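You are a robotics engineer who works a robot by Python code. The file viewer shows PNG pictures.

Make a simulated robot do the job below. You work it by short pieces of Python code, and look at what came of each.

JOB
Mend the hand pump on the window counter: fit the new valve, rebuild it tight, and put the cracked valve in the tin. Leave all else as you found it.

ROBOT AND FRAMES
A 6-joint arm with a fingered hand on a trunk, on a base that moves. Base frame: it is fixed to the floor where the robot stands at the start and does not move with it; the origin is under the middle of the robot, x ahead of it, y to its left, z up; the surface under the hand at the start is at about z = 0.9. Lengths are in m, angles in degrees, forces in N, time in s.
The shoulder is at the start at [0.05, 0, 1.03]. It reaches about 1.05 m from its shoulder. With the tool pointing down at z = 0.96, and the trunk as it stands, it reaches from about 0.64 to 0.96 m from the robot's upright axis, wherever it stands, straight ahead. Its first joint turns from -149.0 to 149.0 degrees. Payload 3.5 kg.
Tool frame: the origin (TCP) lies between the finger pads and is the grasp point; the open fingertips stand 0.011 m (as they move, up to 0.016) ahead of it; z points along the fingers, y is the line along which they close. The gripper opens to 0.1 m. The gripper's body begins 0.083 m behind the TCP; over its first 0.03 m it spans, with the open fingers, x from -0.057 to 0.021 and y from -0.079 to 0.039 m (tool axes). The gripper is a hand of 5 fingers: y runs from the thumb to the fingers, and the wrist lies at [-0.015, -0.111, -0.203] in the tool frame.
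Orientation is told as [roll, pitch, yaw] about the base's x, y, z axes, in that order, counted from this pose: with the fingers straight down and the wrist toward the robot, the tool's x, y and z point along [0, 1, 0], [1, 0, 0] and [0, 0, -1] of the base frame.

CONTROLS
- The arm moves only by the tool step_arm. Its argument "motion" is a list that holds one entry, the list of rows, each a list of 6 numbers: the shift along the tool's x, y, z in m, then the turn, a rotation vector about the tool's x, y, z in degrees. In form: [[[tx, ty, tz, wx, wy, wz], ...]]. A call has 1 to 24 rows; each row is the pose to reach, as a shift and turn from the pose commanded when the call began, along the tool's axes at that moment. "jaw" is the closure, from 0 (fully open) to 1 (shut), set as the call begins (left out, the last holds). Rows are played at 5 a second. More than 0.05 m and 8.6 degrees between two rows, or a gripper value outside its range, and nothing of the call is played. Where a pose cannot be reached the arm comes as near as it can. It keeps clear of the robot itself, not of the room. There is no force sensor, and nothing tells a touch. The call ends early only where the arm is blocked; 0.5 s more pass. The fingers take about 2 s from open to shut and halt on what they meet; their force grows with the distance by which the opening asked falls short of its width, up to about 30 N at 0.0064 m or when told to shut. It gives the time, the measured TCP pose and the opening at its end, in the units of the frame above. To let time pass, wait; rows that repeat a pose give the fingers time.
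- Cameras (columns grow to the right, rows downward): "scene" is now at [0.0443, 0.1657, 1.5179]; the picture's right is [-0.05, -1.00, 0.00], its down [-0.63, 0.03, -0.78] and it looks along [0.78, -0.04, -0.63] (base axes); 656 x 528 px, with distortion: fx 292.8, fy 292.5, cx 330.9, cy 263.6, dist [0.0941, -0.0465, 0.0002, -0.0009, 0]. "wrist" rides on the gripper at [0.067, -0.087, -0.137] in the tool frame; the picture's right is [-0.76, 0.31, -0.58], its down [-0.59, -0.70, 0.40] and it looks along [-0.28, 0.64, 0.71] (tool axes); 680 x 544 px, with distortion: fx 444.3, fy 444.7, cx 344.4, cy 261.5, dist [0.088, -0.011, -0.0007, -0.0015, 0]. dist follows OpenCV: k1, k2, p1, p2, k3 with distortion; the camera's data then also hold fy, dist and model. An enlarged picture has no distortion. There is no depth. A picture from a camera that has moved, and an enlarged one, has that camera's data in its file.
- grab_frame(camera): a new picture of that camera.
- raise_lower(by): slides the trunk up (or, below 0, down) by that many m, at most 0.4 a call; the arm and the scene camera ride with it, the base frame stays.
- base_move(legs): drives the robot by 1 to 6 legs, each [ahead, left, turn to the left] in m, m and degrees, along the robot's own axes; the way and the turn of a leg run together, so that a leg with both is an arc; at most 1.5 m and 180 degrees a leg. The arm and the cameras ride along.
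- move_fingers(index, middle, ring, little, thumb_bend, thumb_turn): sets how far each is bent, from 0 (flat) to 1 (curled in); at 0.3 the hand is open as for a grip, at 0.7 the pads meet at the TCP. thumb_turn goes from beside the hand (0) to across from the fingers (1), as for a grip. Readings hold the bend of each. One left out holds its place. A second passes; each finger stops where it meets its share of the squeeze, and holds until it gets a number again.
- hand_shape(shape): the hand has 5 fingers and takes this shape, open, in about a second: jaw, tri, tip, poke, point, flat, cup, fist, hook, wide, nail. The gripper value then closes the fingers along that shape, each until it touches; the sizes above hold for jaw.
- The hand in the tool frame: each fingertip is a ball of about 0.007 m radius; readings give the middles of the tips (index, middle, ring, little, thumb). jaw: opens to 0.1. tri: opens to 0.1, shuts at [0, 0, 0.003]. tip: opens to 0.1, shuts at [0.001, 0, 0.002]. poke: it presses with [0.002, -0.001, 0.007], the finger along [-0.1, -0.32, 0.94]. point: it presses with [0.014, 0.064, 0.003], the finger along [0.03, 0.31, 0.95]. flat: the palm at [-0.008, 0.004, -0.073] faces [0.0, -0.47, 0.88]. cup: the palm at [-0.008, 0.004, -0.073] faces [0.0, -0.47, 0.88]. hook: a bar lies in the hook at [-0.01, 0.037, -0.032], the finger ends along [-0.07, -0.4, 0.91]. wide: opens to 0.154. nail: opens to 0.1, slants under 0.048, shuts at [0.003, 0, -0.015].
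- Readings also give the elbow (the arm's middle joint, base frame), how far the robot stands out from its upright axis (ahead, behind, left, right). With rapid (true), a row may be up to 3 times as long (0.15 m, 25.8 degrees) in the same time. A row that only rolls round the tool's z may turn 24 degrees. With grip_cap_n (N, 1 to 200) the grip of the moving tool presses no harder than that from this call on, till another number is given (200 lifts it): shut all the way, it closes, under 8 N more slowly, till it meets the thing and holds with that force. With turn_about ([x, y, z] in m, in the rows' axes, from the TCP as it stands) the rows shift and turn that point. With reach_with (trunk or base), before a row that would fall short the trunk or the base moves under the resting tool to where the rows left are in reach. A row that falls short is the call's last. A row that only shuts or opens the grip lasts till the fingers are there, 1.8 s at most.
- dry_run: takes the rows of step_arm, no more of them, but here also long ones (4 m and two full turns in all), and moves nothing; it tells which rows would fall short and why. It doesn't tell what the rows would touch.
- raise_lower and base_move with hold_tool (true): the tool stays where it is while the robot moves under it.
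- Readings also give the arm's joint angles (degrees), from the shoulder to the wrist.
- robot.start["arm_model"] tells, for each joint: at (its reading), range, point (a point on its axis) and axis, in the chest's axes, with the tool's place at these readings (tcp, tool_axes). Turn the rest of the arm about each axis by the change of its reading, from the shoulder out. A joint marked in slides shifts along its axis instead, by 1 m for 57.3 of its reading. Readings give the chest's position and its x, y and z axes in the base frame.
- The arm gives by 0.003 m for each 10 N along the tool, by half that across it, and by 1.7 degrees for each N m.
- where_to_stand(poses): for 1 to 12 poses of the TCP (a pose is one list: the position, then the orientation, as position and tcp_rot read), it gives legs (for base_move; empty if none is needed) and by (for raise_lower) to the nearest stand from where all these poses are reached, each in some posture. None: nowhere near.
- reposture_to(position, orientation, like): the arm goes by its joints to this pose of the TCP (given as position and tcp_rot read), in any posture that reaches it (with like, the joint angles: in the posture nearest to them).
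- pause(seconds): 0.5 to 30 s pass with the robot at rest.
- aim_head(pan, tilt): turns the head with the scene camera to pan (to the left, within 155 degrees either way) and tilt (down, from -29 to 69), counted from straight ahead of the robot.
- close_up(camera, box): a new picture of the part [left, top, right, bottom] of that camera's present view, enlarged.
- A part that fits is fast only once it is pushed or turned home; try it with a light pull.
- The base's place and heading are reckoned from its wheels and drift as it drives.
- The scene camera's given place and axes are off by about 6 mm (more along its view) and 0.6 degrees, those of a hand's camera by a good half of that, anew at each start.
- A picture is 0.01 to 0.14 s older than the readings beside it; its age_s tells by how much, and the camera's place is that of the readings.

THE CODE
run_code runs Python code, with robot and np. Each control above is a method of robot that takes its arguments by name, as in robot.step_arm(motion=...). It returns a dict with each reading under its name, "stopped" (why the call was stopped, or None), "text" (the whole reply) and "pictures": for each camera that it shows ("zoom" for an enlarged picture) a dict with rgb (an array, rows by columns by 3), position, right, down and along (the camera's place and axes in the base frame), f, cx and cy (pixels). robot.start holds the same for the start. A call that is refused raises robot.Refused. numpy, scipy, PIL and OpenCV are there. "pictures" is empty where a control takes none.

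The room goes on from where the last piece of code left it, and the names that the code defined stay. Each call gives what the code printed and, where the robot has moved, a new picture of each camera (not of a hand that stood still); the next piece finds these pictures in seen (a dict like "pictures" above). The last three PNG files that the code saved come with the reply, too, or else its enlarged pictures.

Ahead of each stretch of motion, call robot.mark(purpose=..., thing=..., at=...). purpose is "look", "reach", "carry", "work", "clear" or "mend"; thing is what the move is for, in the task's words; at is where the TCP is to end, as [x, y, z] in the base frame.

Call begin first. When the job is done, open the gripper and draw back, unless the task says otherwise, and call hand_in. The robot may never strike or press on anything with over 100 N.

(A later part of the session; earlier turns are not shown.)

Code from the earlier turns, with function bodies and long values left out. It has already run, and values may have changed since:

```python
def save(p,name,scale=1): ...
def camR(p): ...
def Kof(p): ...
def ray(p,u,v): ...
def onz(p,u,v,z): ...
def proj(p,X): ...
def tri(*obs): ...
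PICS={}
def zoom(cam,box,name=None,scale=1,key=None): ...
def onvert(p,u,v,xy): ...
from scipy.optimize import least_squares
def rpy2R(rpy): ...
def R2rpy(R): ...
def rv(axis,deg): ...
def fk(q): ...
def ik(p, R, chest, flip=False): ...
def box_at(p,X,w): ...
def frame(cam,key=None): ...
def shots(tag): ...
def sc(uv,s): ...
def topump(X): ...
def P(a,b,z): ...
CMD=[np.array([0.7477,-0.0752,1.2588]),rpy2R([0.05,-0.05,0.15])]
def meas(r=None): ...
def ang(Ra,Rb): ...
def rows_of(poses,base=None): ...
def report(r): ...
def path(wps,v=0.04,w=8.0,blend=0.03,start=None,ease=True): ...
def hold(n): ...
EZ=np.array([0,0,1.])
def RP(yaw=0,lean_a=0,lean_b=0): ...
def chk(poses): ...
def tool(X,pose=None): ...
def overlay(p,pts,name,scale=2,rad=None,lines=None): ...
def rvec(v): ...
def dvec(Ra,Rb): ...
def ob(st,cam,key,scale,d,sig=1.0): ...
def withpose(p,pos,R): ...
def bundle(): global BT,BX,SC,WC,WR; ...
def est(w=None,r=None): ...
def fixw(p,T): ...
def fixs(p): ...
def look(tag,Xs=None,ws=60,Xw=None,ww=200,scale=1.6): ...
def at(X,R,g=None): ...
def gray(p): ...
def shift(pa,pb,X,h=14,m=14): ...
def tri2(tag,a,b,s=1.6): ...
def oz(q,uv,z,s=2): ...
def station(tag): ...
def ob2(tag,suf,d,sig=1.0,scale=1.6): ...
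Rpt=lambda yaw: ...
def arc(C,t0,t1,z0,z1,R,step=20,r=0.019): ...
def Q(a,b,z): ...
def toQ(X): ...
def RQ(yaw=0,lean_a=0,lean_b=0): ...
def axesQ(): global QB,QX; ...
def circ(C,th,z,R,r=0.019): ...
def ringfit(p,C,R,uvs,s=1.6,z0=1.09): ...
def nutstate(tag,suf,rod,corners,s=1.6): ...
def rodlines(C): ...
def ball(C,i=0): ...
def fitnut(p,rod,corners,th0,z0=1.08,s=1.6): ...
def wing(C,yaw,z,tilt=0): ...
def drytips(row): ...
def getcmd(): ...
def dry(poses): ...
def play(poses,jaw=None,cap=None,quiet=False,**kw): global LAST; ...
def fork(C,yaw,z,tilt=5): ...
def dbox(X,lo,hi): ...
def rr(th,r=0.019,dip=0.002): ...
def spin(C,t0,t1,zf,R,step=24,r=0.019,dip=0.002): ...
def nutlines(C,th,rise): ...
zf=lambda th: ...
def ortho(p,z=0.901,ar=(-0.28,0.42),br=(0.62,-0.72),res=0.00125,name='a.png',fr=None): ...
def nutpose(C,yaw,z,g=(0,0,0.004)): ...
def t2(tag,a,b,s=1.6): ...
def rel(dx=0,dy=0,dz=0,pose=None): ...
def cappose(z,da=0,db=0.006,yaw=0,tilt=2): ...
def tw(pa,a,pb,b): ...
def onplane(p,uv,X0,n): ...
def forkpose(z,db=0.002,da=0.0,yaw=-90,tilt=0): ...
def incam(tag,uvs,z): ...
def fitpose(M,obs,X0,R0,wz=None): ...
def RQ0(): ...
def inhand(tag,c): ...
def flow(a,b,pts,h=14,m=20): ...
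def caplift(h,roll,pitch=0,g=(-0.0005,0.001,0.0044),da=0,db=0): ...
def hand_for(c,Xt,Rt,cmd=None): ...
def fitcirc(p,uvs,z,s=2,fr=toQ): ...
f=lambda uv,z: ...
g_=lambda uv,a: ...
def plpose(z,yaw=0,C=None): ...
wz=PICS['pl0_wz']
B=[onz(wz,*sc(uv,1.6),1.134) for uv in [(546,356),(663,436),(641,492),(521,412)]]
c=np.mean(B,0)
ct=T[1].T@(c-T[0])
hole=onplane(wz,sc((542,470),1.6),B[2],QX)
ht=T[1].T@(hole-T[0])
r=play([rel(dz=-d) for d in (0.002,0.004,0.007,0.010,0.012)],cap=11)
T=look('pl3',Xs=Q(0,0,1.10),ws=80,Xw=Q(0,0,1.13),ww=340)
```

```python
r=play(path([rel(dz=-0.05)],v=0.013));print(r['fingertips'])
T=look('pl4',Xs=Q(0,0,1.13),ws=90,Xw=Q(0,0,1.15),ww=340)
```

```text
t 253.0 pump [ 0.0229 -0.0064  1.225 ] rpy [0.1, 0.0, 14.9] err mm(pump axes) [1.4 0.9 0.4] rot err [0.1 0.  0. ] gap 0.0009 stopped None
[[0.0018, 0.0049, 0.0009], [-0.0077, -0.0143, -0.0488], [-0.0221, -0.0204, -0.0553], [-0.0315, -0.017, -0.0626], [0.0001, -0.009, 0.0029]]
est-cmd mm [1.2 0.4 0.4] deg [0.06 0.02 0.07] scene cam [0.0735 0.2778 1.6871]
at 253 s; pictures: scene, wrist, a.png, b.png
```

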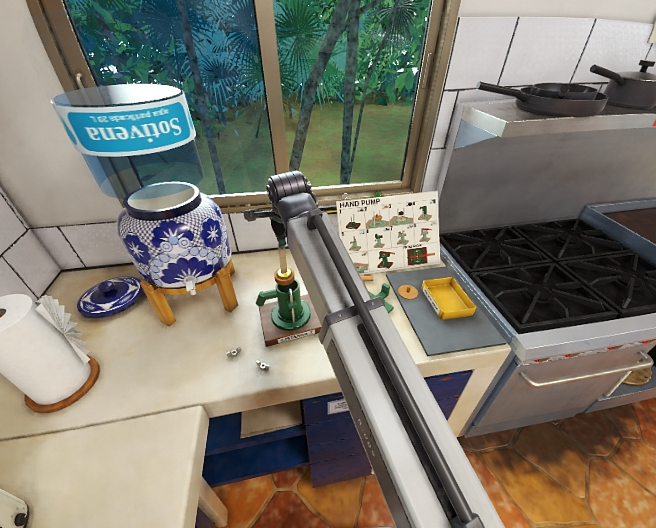

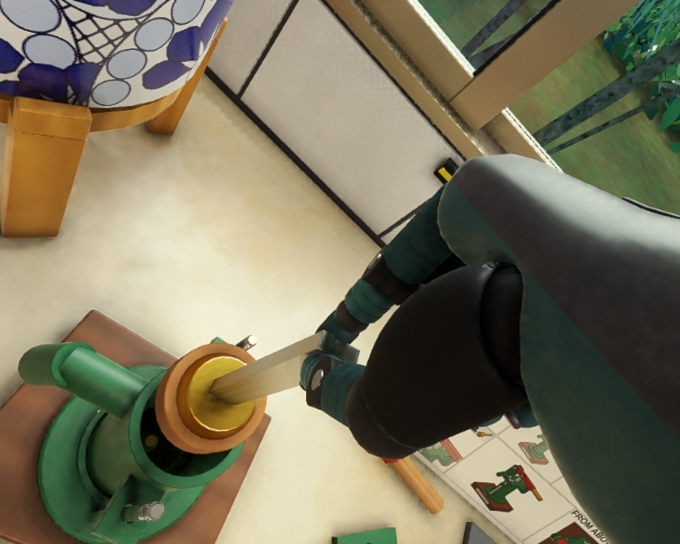

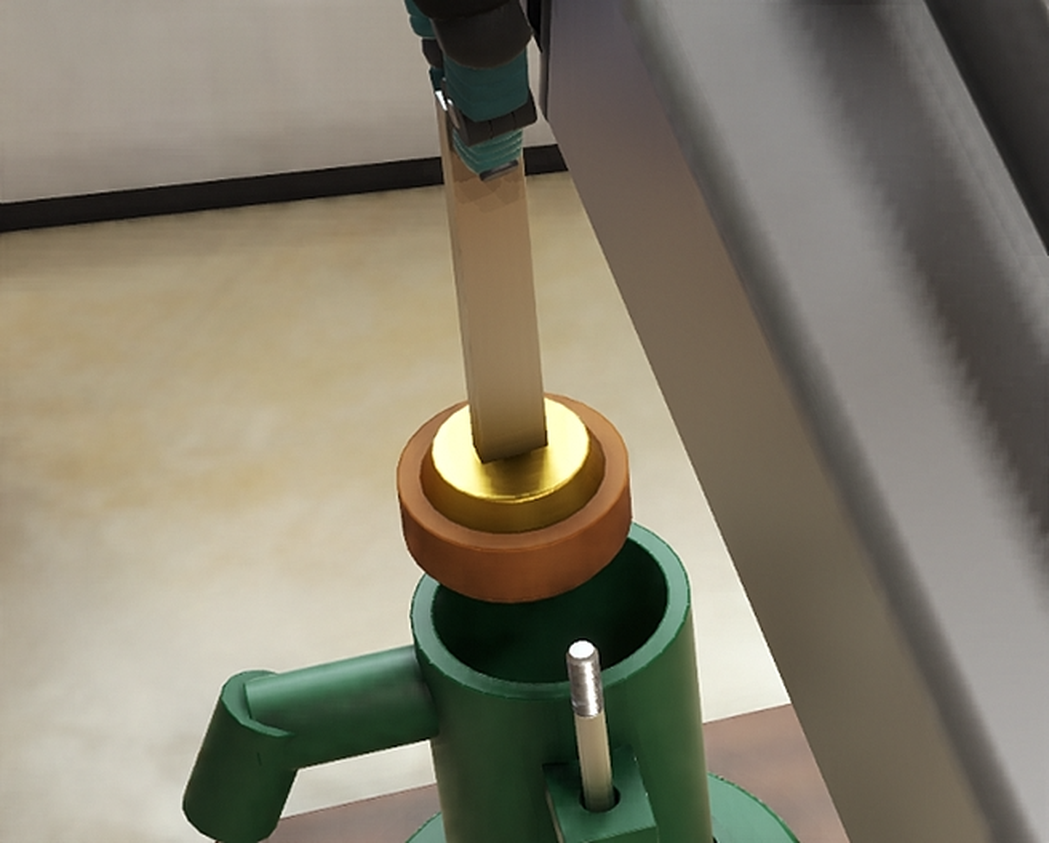

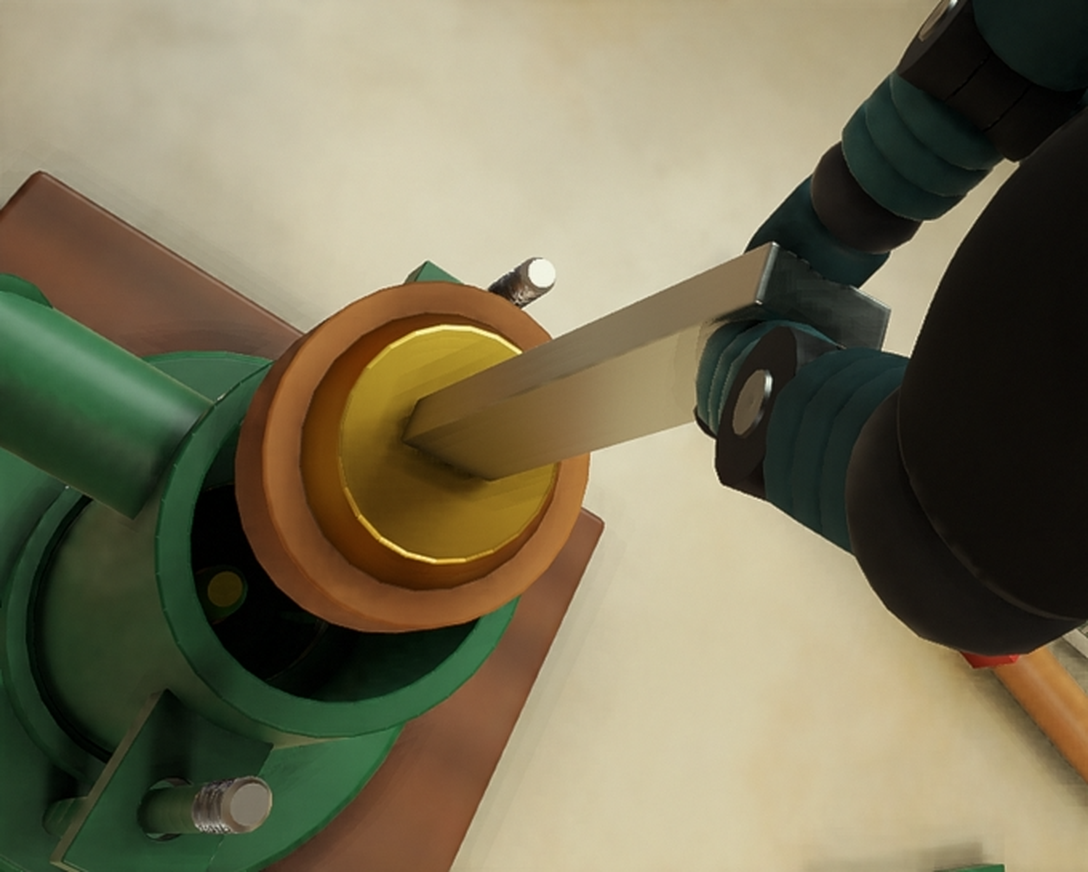

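```python
def fitc(obs,X0,r0,fixr=False,fixz=False,pr=True):
    """horizontal circle from edge points in several views"""
    def f(x):
        z=X0[2] if fixz else X0[2]+x[2]/1000;r=r0 if fixr else r0+x[3]/1000;out=[]
        for p,s,uvs in obs:
            for uv in uvs: out.append(1000*(np.linalg.norm(onz(p,*sc(uv,s),z)[:2]-X0[:2]-x[:2]/1000)-r))
        return np.r_[out,1e-3*x]
    o=least_squares(f,np.zeros(4));X=X0+o.x[:3]/1000;r=r0+o.x[3]/1000
    if pr: print('Q',toQ(X),'P',topump(X),'r %.4f'%r,'res',np.abs(o.fun).max().round(2))
    return X,r
S,W=PICS['pl4_sz'],PICS['pl4_wz']
Xb,rb=fitc([(S,1.6,[(432,455),(589,443),(512,498),(455,485),(570,478),(460,407),(570,405)]),(W,1.6,[(341,450),(455,324),(440,561),(375,363),(370,530),(520,524)])],Q(0,0,1.12),0.02)
Xl,rl=fitc([(S,1.6,[(397,480),(630,462),(515,548),(430,526),(600,518),(430,420)]),(W,1.6,[(263,450),(440,281),(320,330),(310,575),(420,619),(588,480),(540,575)])],Q(0,0,1.11),0.03)
zb=[fitc([(S,1.6,[(520,602),(450,588),(590,582)])],np.r_[Xl[:2],z],rl,True,True)[0] for z in (1.088,1.091,1.094)]
print(toQ(S['T'][0]),toQ(CMD[0]))
print('valve stem',toQ(onz(W,*sc((225,588),1.6),0.975)))
```

```text
Q [0.0063 0.0036 1.1177] P [ 0.028  -0.0033  1.1177] r 0.0202 res 1.43
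Q [0.0074 0.0035 1.1087] P [ 0.029  -0.0032  1.1087] r 0.0300 res 1.54
Q [0.0088 0.0025 1.088 ] P [ 0.0306 -0.0041  1.088 ] r 0.0300 res 0.27
Q [0.0056 0.0029 1.091 ] P [ 0.0274 -0.0042  1.091 ] r 0.0300 res 0.29
Q [0.0024 0.0032 1.094 ] P [ 0.0241 -0.0043  1.094 ] r 0.0300 res 0.31
[0.0006 0.0008 1.2251] [-0.0007  0.0007  1.2246]
valve stem [-0.0002 -0.0002  0.975 ]
at 253 s; pictures: none, as the robot has not moved
```

```python
foot=np.r_[Xl[:2]+ (Xl[:2]-CMD[0][:2])*0.15,1.0895]
gf=CMD[1].T@(foot-CMD[0]);print(gf)
Rl=rv(QB,3.0)@CMD[1]
w=path([at(Q(0.003,0.06,1.10),Rl,gf),at(P(-0.005,0.18,1.09),Rl,gf),at(P(-0.005,0.18,0.909),Rl,gf)],v=0.026,blend=[0.03,0.04])
print(len(w));r=play(w);print(r['fingertips'])
T=look('pl5',Xs=P(-0.005,0.18,0.96),ws=80,Xw=P(-0.005,0.18,0.96),ww=340)
```

```text
[0.0033 0.0092 0.1351]
16
t 256.6 pump [-0.0081  0.1764  1.0446] rpy [0.1, 2.9, 14.8] err mm(pump axes) [-1.4 -0.   0.2] rot err [ 0.1 -0.1 -0.1] gap 0.0011 stopped None
[[0.0018, 0.0049, 0.0009], [-0.0077, -0.0143, -0.0488], [-0.0221, -0.0204, -0.0553], [-0.0315, -0.017, -0.0626], [0.0003, -0.0084, 0.0024]]
est-cmd mm [-1.3 -0.5  0.3] deg [ 0.11 -0.07  0.03] scene cam [0.0733 0.2786 1.6871]
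at 257 s; pictures: scene, wrist, a.png, b.png
```

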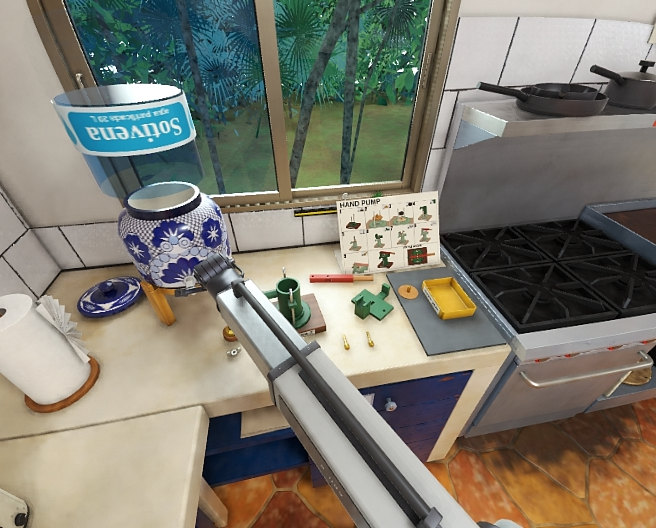

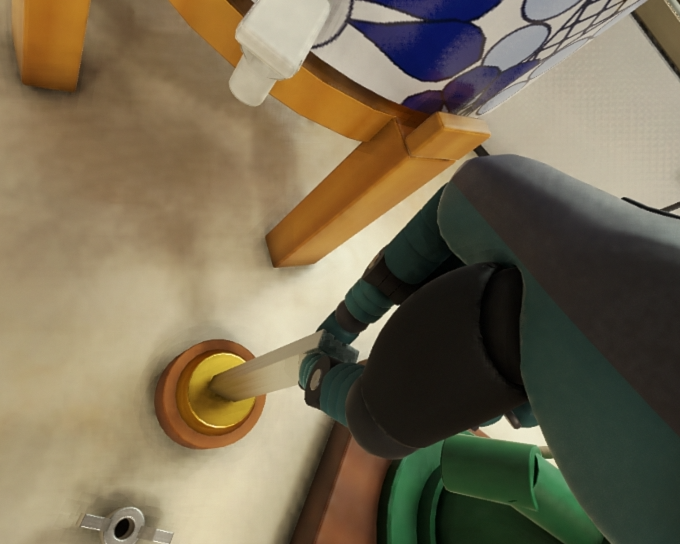

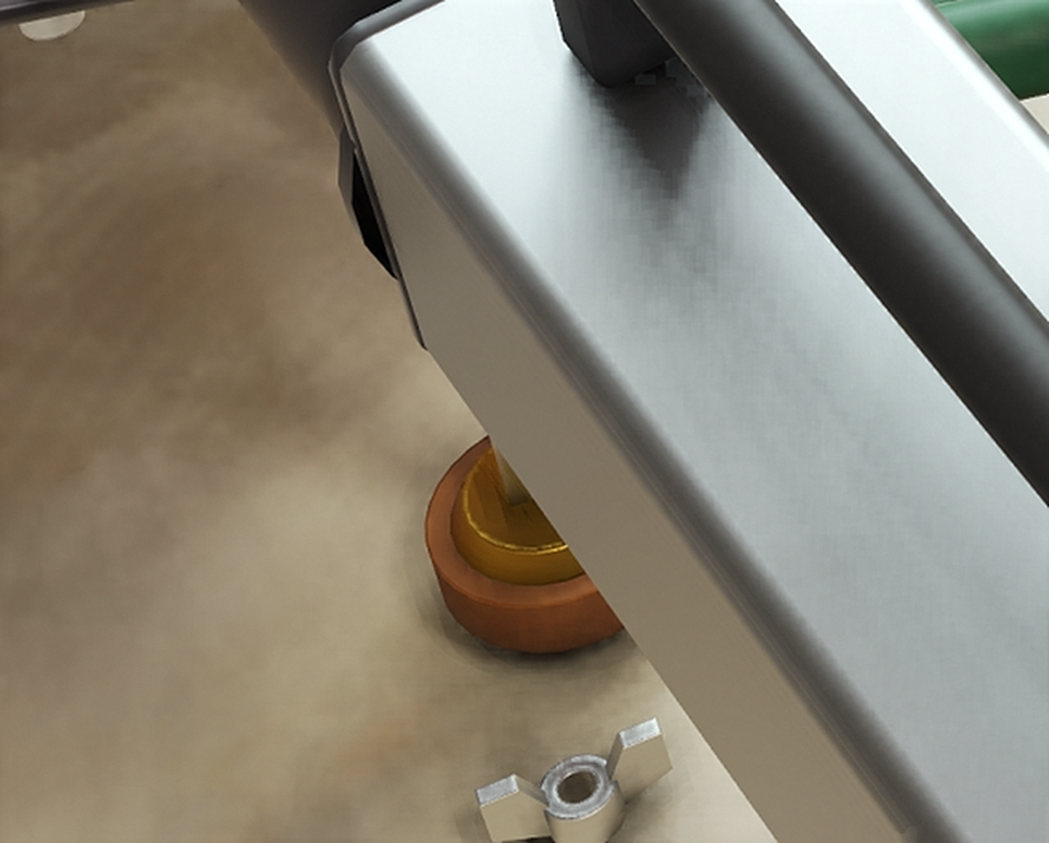

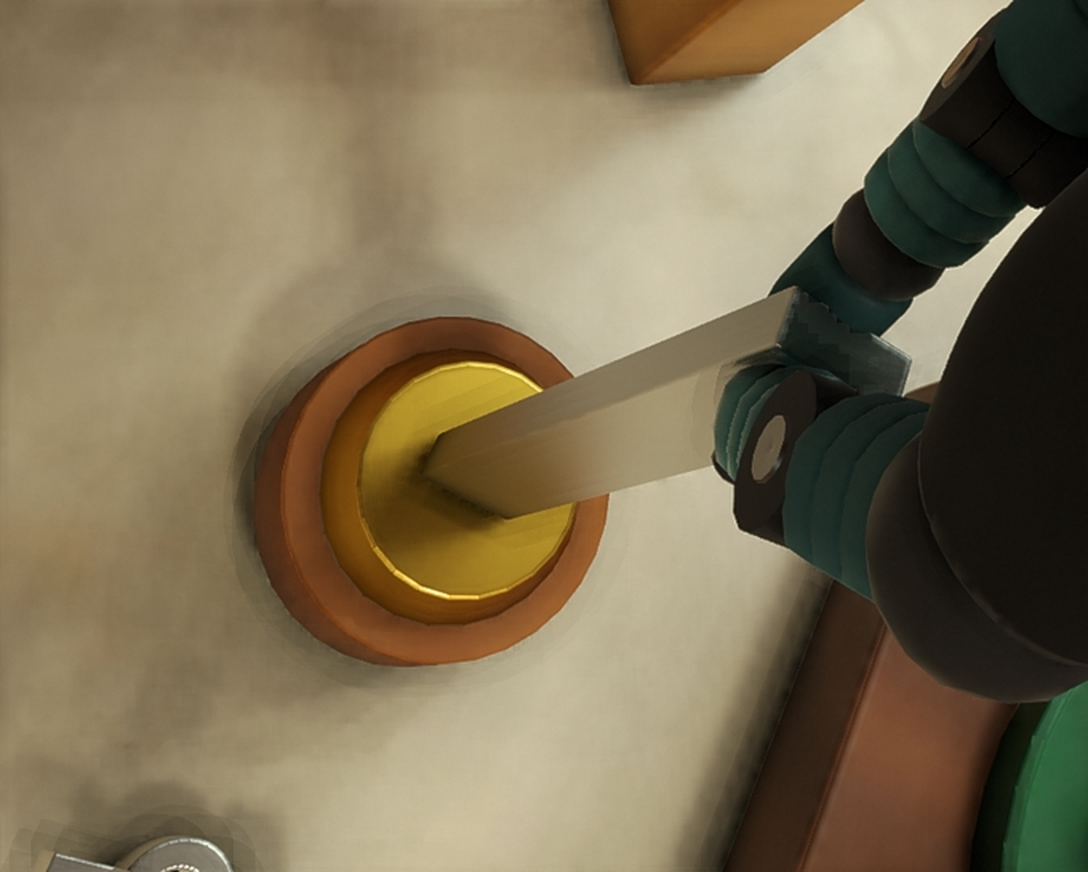

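```python
r=play([(CMD[0]-d*EZ,CMD[1].copy()) for d in (0.004,0.007,0.009)])
PLP=(CMD[0].copy(),CMD[1].copy())
T=look('pl6',Xw=P(-0.005,0.18,0.96),ww=340)
print(flow(PICS['pl5_w'],PICS['pl6_w'],[(212,388),(236,403),(320,333),(358,352)]))
```

```text
t 257.5 pump [-0.0076  0.1763  1.0384] rpy [0.2, 2.8, 14.9] err mm(pump axes) [-0.9 -0.1  3. ] rot err [ 0.2 -0.1  0. ] gap 0.0012 stopped None
est-cmd mm [-1.  -0.   2.7] deg [ 0.22 -0.16  0.1 ] scene cam [0.0726 0.2782 1.6873]
[[ 3.6   0.06]
 [ 3.74 -0.4 ]
 [ 0.41 -0.21]
 [ 1.51 -0.14]]
at 258 s; pictures: scene, wrist, b.png
```

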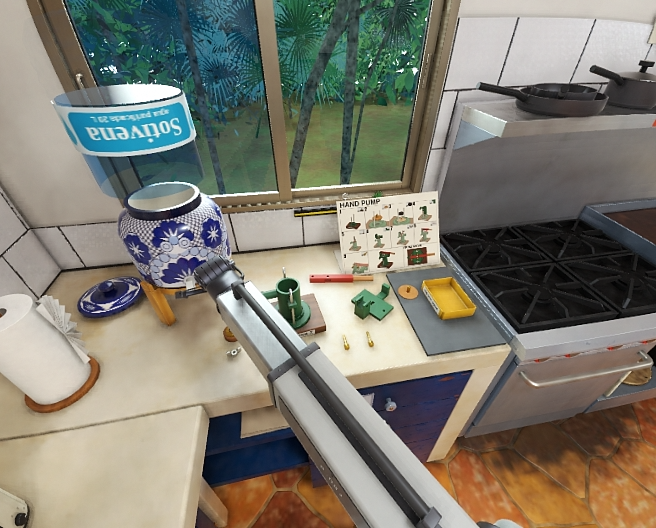

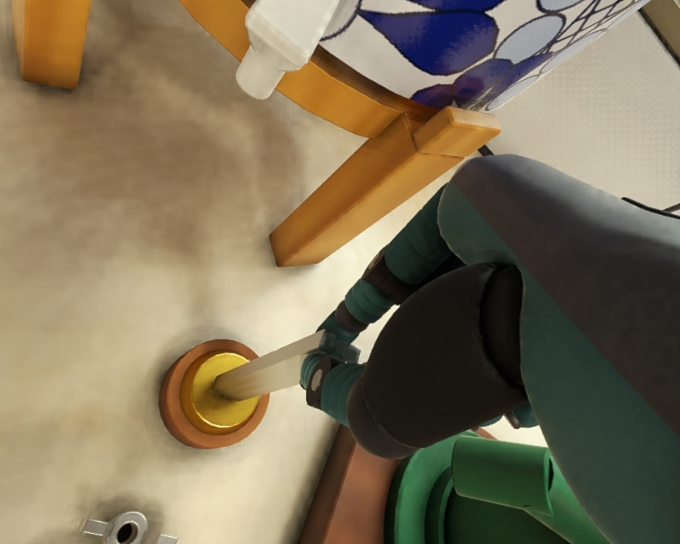

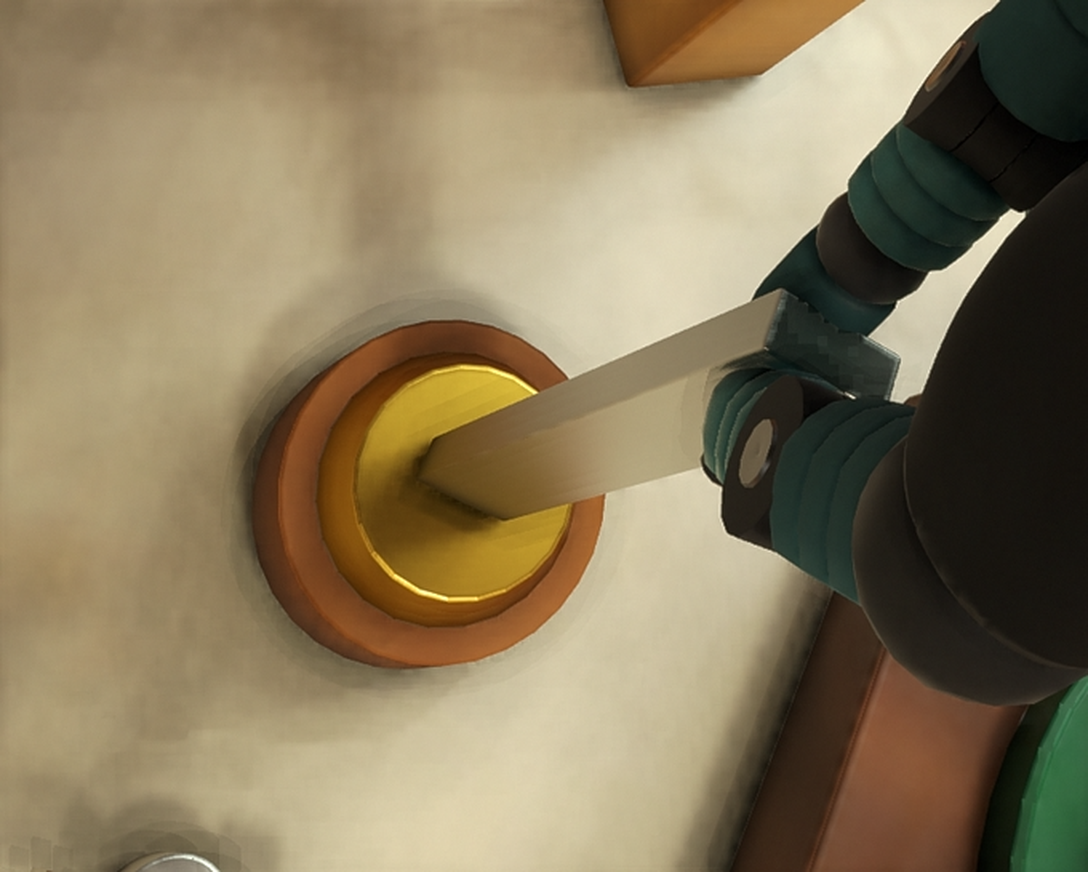

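```python
robot.mark(purpose='clear',thing='plunger',at=[float(x) for x in CMD[0]+0.05*EZ])
r=play([(CMD[0]+0.003*EZ,CMD[1].copy())]*2,jaw=0.65);print(r['fingertips'])
T=look('pl7',Xw=P(-0.005,0.18,0.96),ww=340)
def barpose(z,yaw=-50,C=None): return at((Q(-0.0005,0,0) if C is None else C)*[1,1,0]+z*EZ,RQ(yaw),(-0.005,0,0.003))
robot.mark(purpose='reach',thing='barrel',at=[float(x) for x in barpose(1.046)[0]])
w=path([(CMD[0]+0.085*EZ,rv(EZ,-8)@CMD[1]),barpose(1.125)],v=0.035,blend=0.04)
print(len(w));r=play(w)
LAST=robot.hand_shape(shape='jaw');print(LAST['fingertips'])
T=look('b0',Xs=P(-0.005,0.18,0.96),ws=80,Xw=Q(0,0,1.05),ww=400)
```

```text
t 258.4 pump [-0.0068  0.1766  1.0371] rpy [0.1, 2.8, 14.9] err mm(pump axes) [-0.1  0.2 -1.3] rot err [ 0.1 -0.2  0. ] gap 0.0043 stopped None
[[0.0024, 0.0081, 0.0024], [-0.0077, -0.0143, -0.0488], [-0.0221, -0.0204, -0.0553], [-0.033, -0.0172, -0.0631], [0.0009, -0.0118, 0.0037]]
est-cmd mm [-0.2 -0.2 -0. ] deg [ 0.14 -0.14  0.07] scene cam [0.073  0.2784 1.6871]
9
t 261.9 pump [ 0.0249 -0.003   1.1262] rpy [-0.1, 0.1, -35.1] err mm(pump axes) [-0.2  1.1 -1.8] rot err [-0.   0.1  0.1] gap 0.0342 stopped None
[[0.0062, 0.0549, 0.0001], [-0.0112, 0.0504, 0.0037], [-0.0268, 0.0489, 0.002], [-0.0434, 0.0452, -0.0181], [-0.0003, -0.0583, 0.0032]]
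est-cmd mm [ 0.1  0.4 -1.2] deg [-0.03  0.13  0.1 ] scene cam [0.0732 0.278  1.6871]
at 263 s; pictures: scene, wrist, a.png, b.png
```

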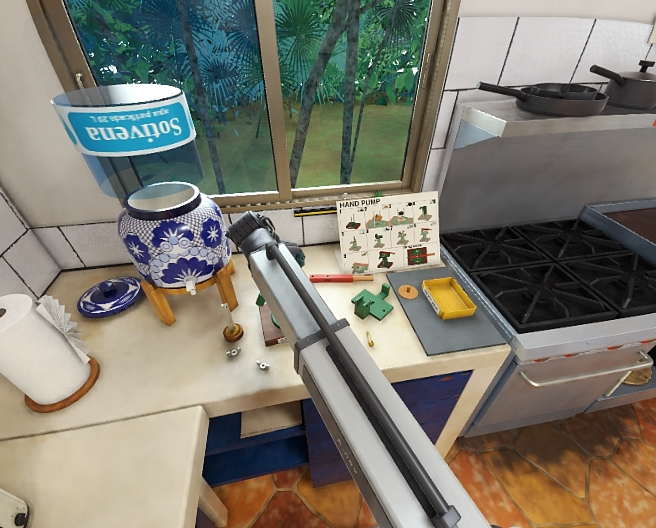

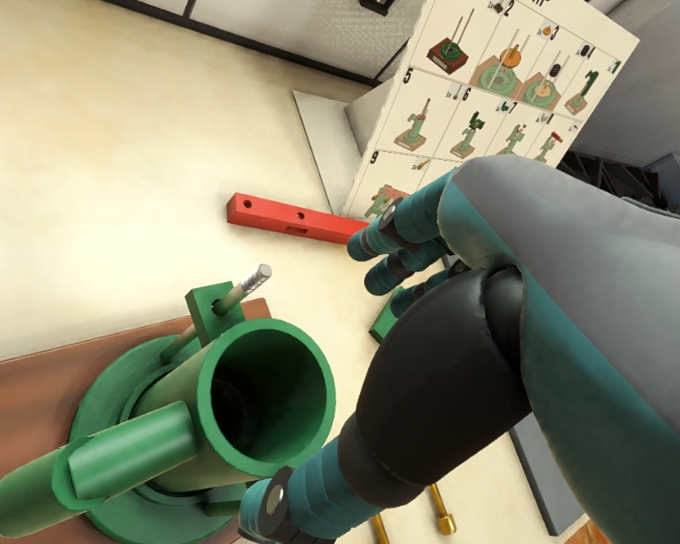

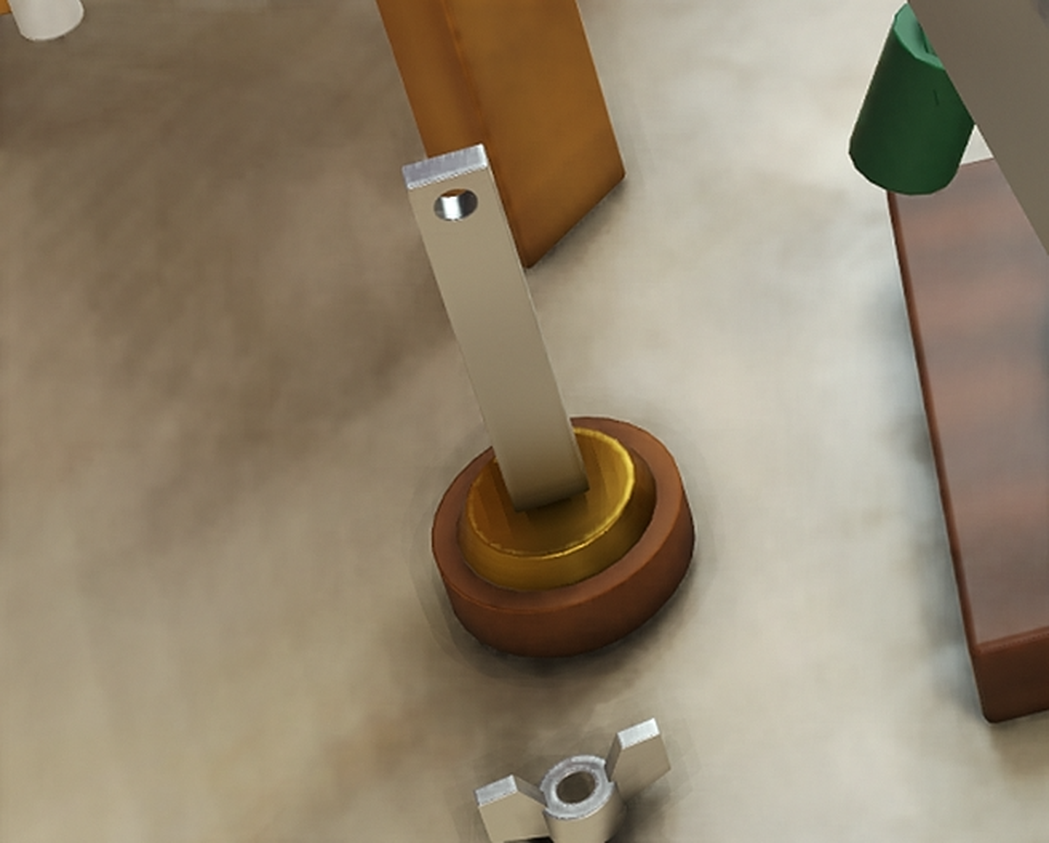

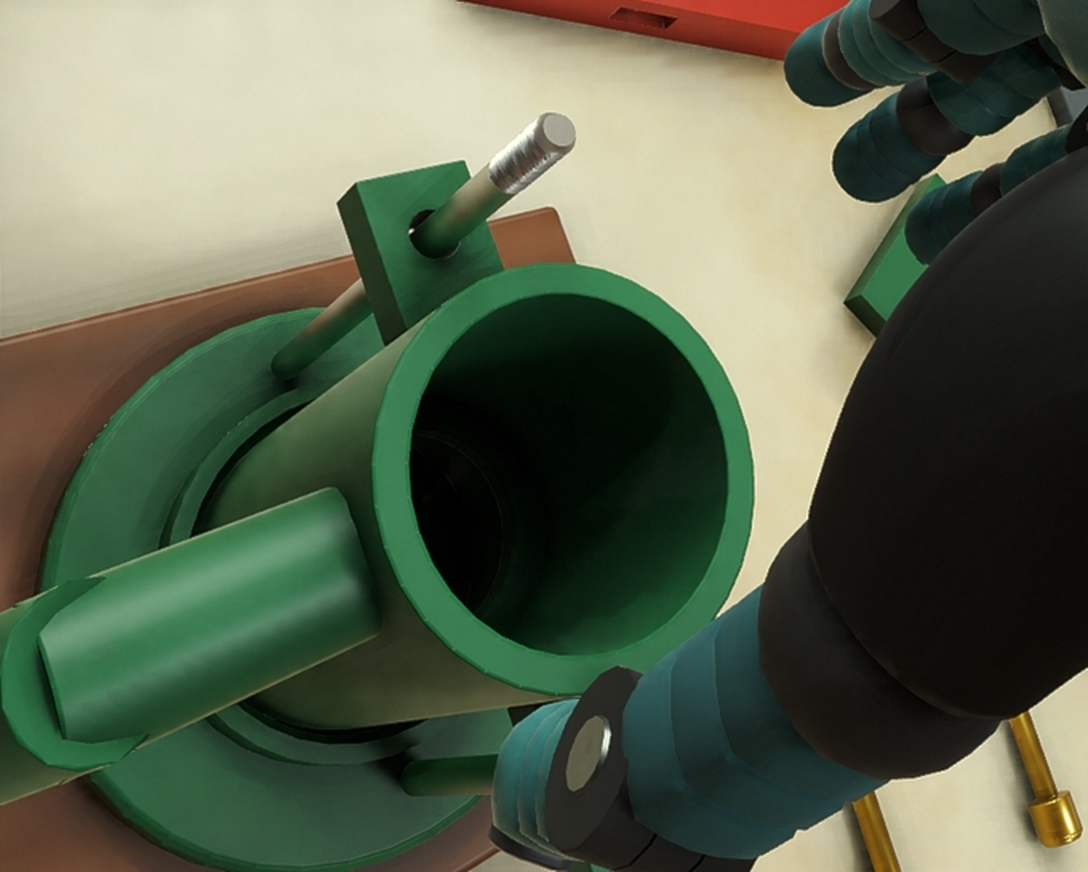

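```python
W=PICS['b0_wz']
Xr,_=fitc([(W,1.6,[(372,460),(555,263),(753,480),(555,695),(420,335),(690,320),(440,625),(720,610)])],Q(0,0,1.066),0.0367,False,True)
print('rodF',toQ(onz(W,*sc((558,131),1.6),1.0965)))
r=play(path([barpose(1.047,C=Q(-0.0005,-0.0003,0))],v=0.016),cap=200);print(r['fingertips'])
T=look('b1',Xw=Q(0,0.01,1.05),ww=420)
for t in r['fingertips']: print(toQ(T[0]+T[1]@np.array(t)))
```

```text
Q [-0.001  -0.0014  1.066 ] P [ 0.0214 -0.0093  1.066 ] r 0.0367 res 0.75
rodF [ 0.0503 -0.0011  1.0965]
t 264.5 pump [ 0.0255 -0.005   1.0483] rpy [-0.1, 0.1, -35.1] err mm(pump axes) [ 0.3 -0.5 -1.7] rot err [-0.   0.1  0.1] gap 0.0993 stopped None
[[0.0062, 0.0549, 0.0001], [-0.0105, 0.0575, 0.0043], [-0.0282, 0.058, -0.0005], [-0.0434, 0.0529, -0.0201], [-0.0003, -0.0591, 0.0032]]
est-cmd mm [-0.  -0.2 -0.8] deg [0.01 0.15 0.09] scene cam [0.0732 0.278  1.6871]
[ 0.0434 -0.0353  1.0489]
[ 0.0323 -0.048   1.0448]
[ 0.0191 -0.0598  1.0496]
[ 0.0042 -0.0657  1.0692]
[-0.035   0.0478  1.0461]
at 265 s; pictures: scene, wrist, b.png
```

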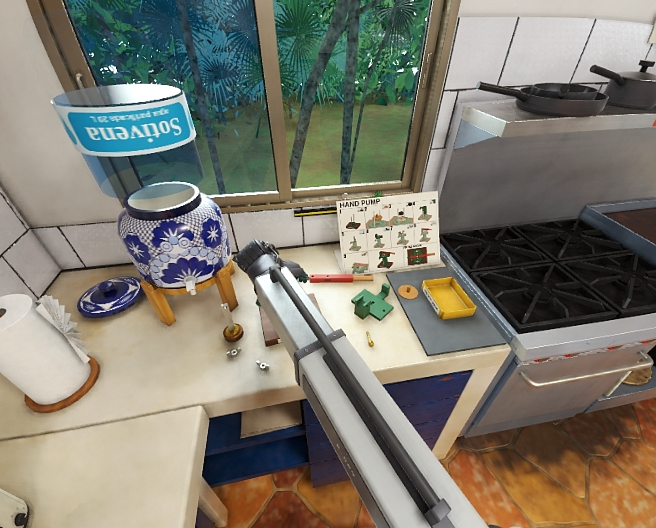

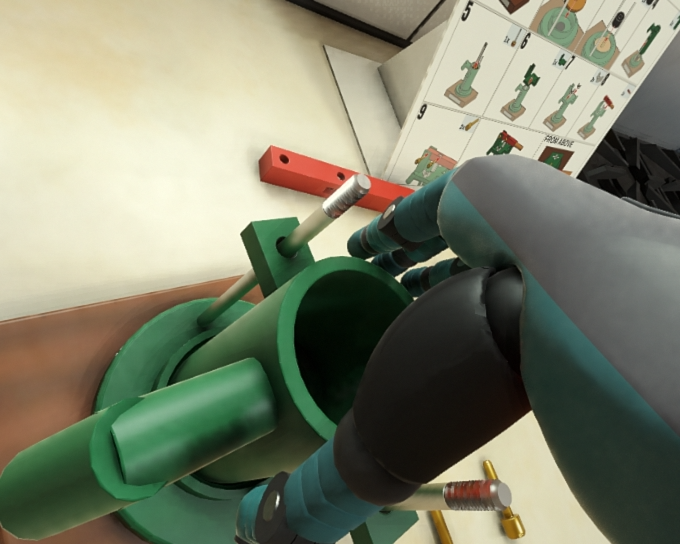

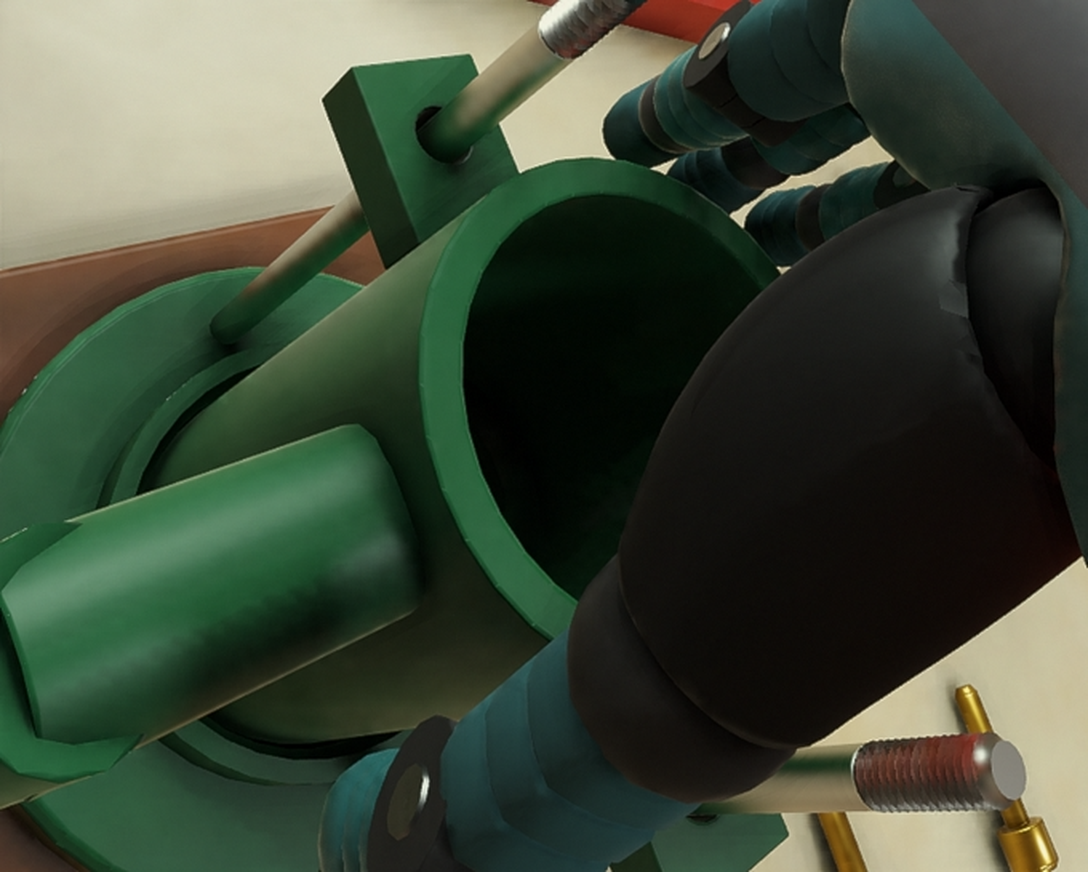

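```python
r=play(hold(7),jaw=1.0);print(r['bend'],r['fingertips'])
BARG=(CMD[0].copy(),CMD[1].copy())
T=look('b2',Xw=Q(0,0.01,1.05),ww=460)
for t in r['fingertips']: X=toQ(T[0]+T[1]@np.array(t));print(X,np.hypot(X[0]+.001,X[1]+.001))
save(PICS['b2_w'],'a.png',2)
```

```text
t 267.2 pump [ 0.0253 -0.003   1.051 ] rpy [0.0, 0.8, -35.1] err mm(pump axes) [0.2 1.4 1. ] rot err [0.5 0.7 0. ] gap 0.058 stopped None
[0.46, 0.44, 0.49, 0.5, 0.46, 0.99] [[0.0059, 0.0369, 0.0046], [-0.0105, 0.0402, 0.0038], [-0.0281, 0.0337, 0.0002], [-0.0426, 0.0336, -0.0131], [0.0001, -0.0401, 0.0039]]
est-cmd mm [-0.5  1.   0.8] deg [0.51 0.59 0.09] scene cam [0.0727 0.2778 1.6872]
[ 0.0312 -0.0204  1.0457] 0.037622716695951866
[ 0.0208 -0.0335  1.0465] 0.03913385390434949
[ 0.0032 -0.0399  1.0502] 0.03910614719827563
[-0.0078 -0.0493  1.0635] 0.048756834634530205
[-0.0228  0.0348  1.0475] 0.04187730170183289
at 268 s; pictures: scene, wrist, b.png, a.png
```

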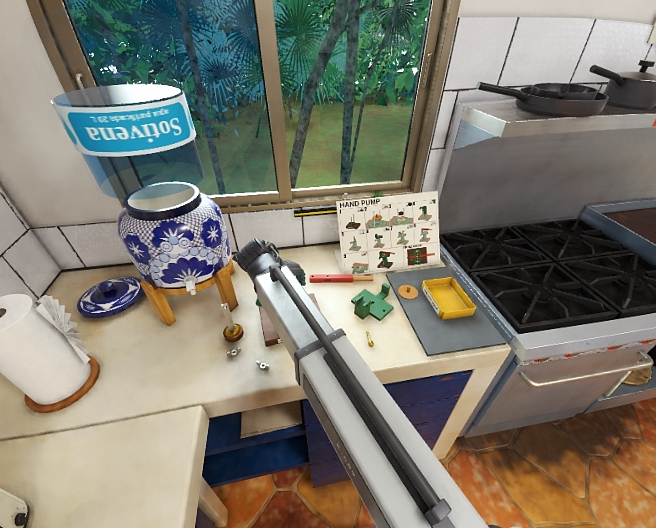

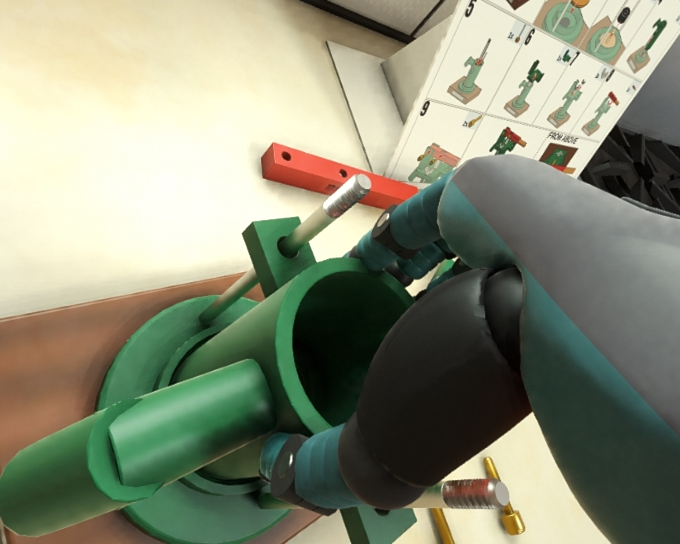

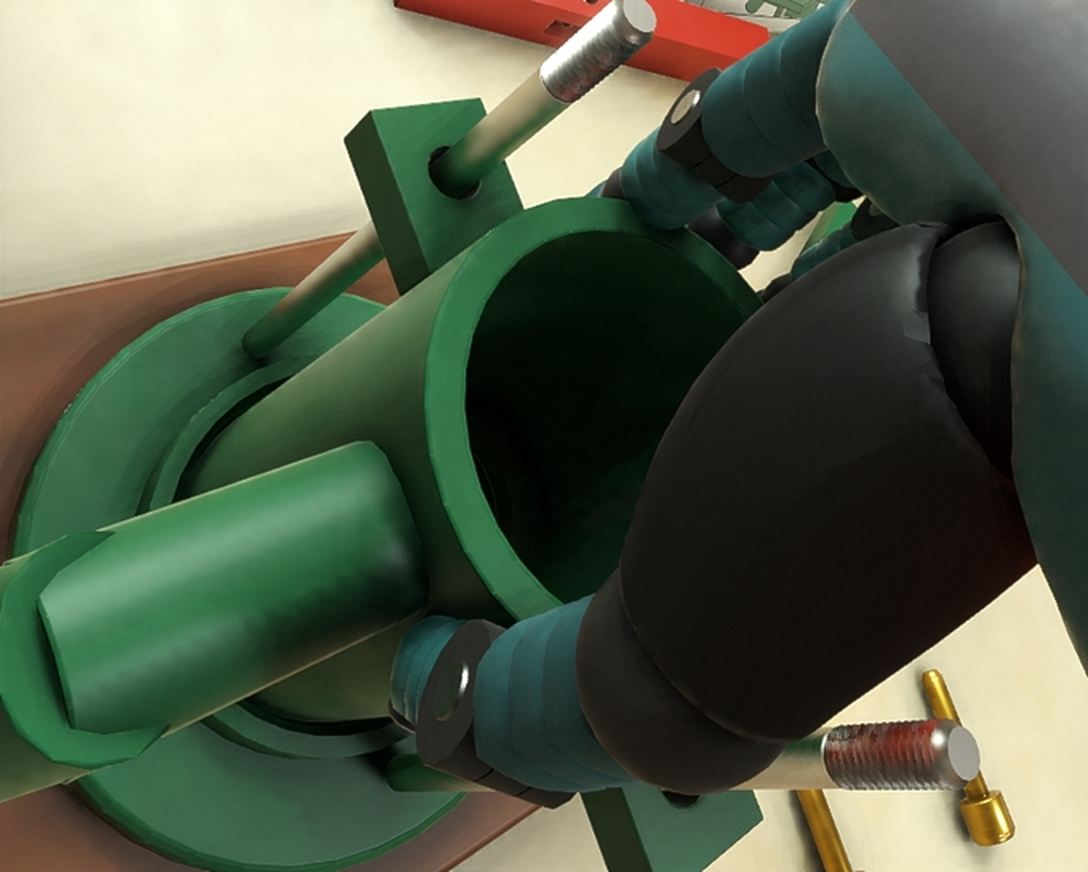

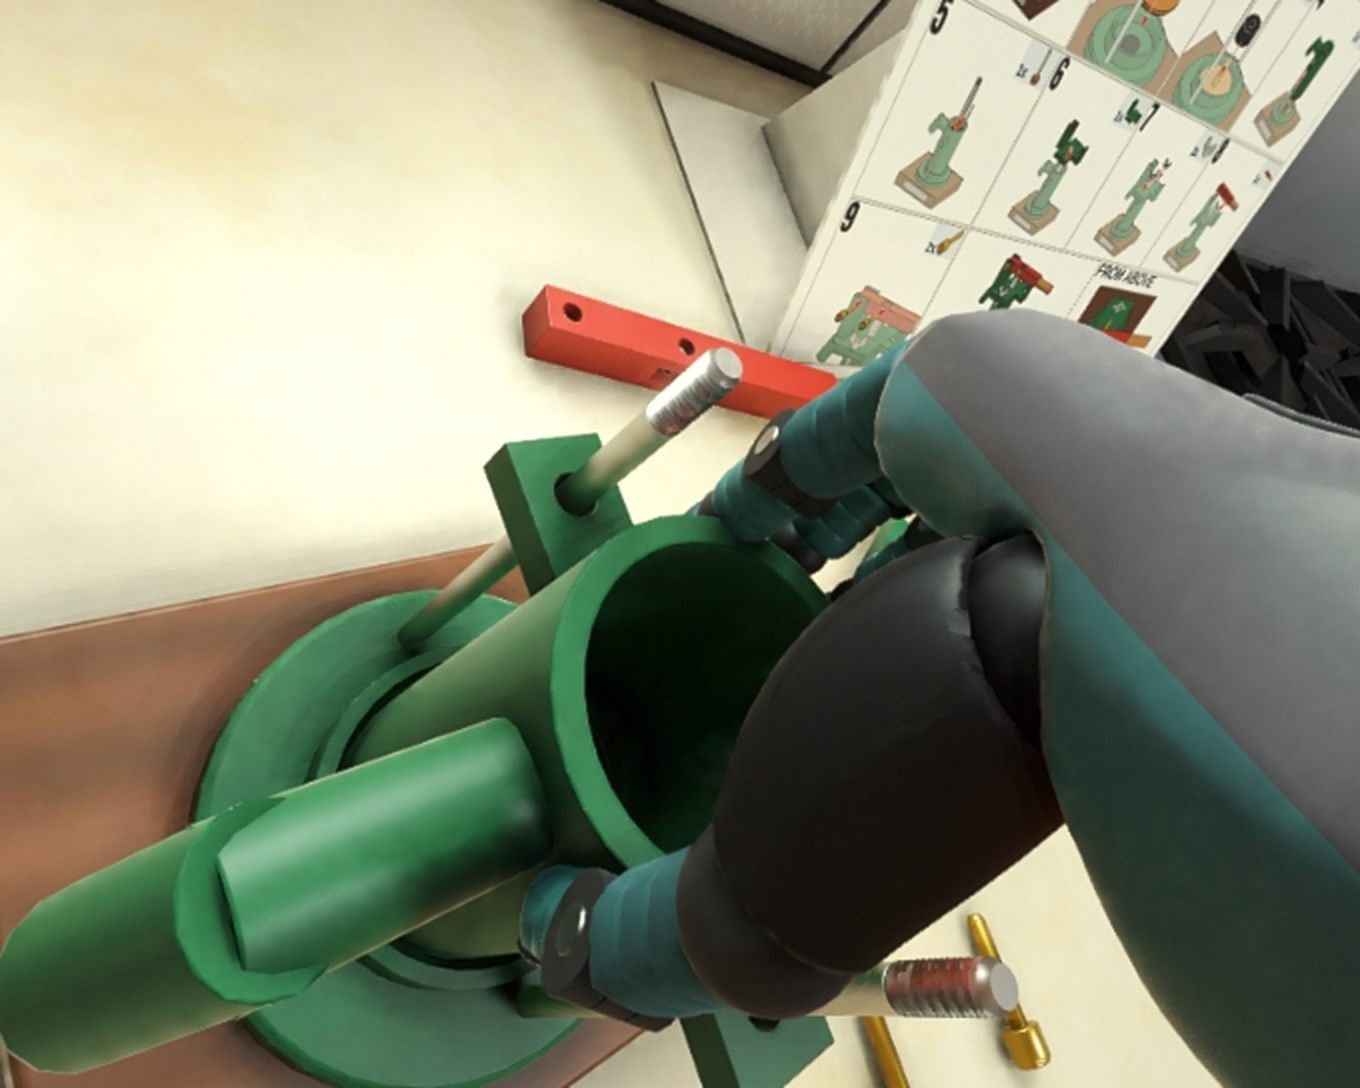

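```python
robot.mark(purpose='carry',thing='barrel',at=[float(x) for x in P(-0.10,0.32,1.005)])
r=play([rel(dz=-d) for d in (0.003,0.008,0.015,0.023,0.03,0.035)]);print(r['bend'],r['fingertips'])
T=look('b3',Xs=Q(0,0.03,1.03),ws=110)
save(PICS['b3_w'],'b.png',2)
```

```text
t 271.2 pump [ 0.0248 -0.0026  1.0841] rpy [-0.2, 0.0, -35.1] err mm(pump axes) [-0.3  1.9 -0.9] rot err [-0.2  0.1  0. ] gap 0.0569 stopped None
[0.46, 0.44, 0.49, 0.5, 0.47, 0.99] [[0.0059, 0.0369, 0.0046], [-0.0117, 0.0394, 0.0044], [-0.0268, 0.0332, 0.0012], [-0.0426, 0.0336, -0.0131], [0.0008, -0.0406, 0.0037]]
est-cmd mm [-0.8  1.3 -0.6] deg [-0.22  0.11  0.09] scene cam [0.0747 0.2786 1.687 ]
at 271 s; pictures: scene, wrist, a.png, b.png
```

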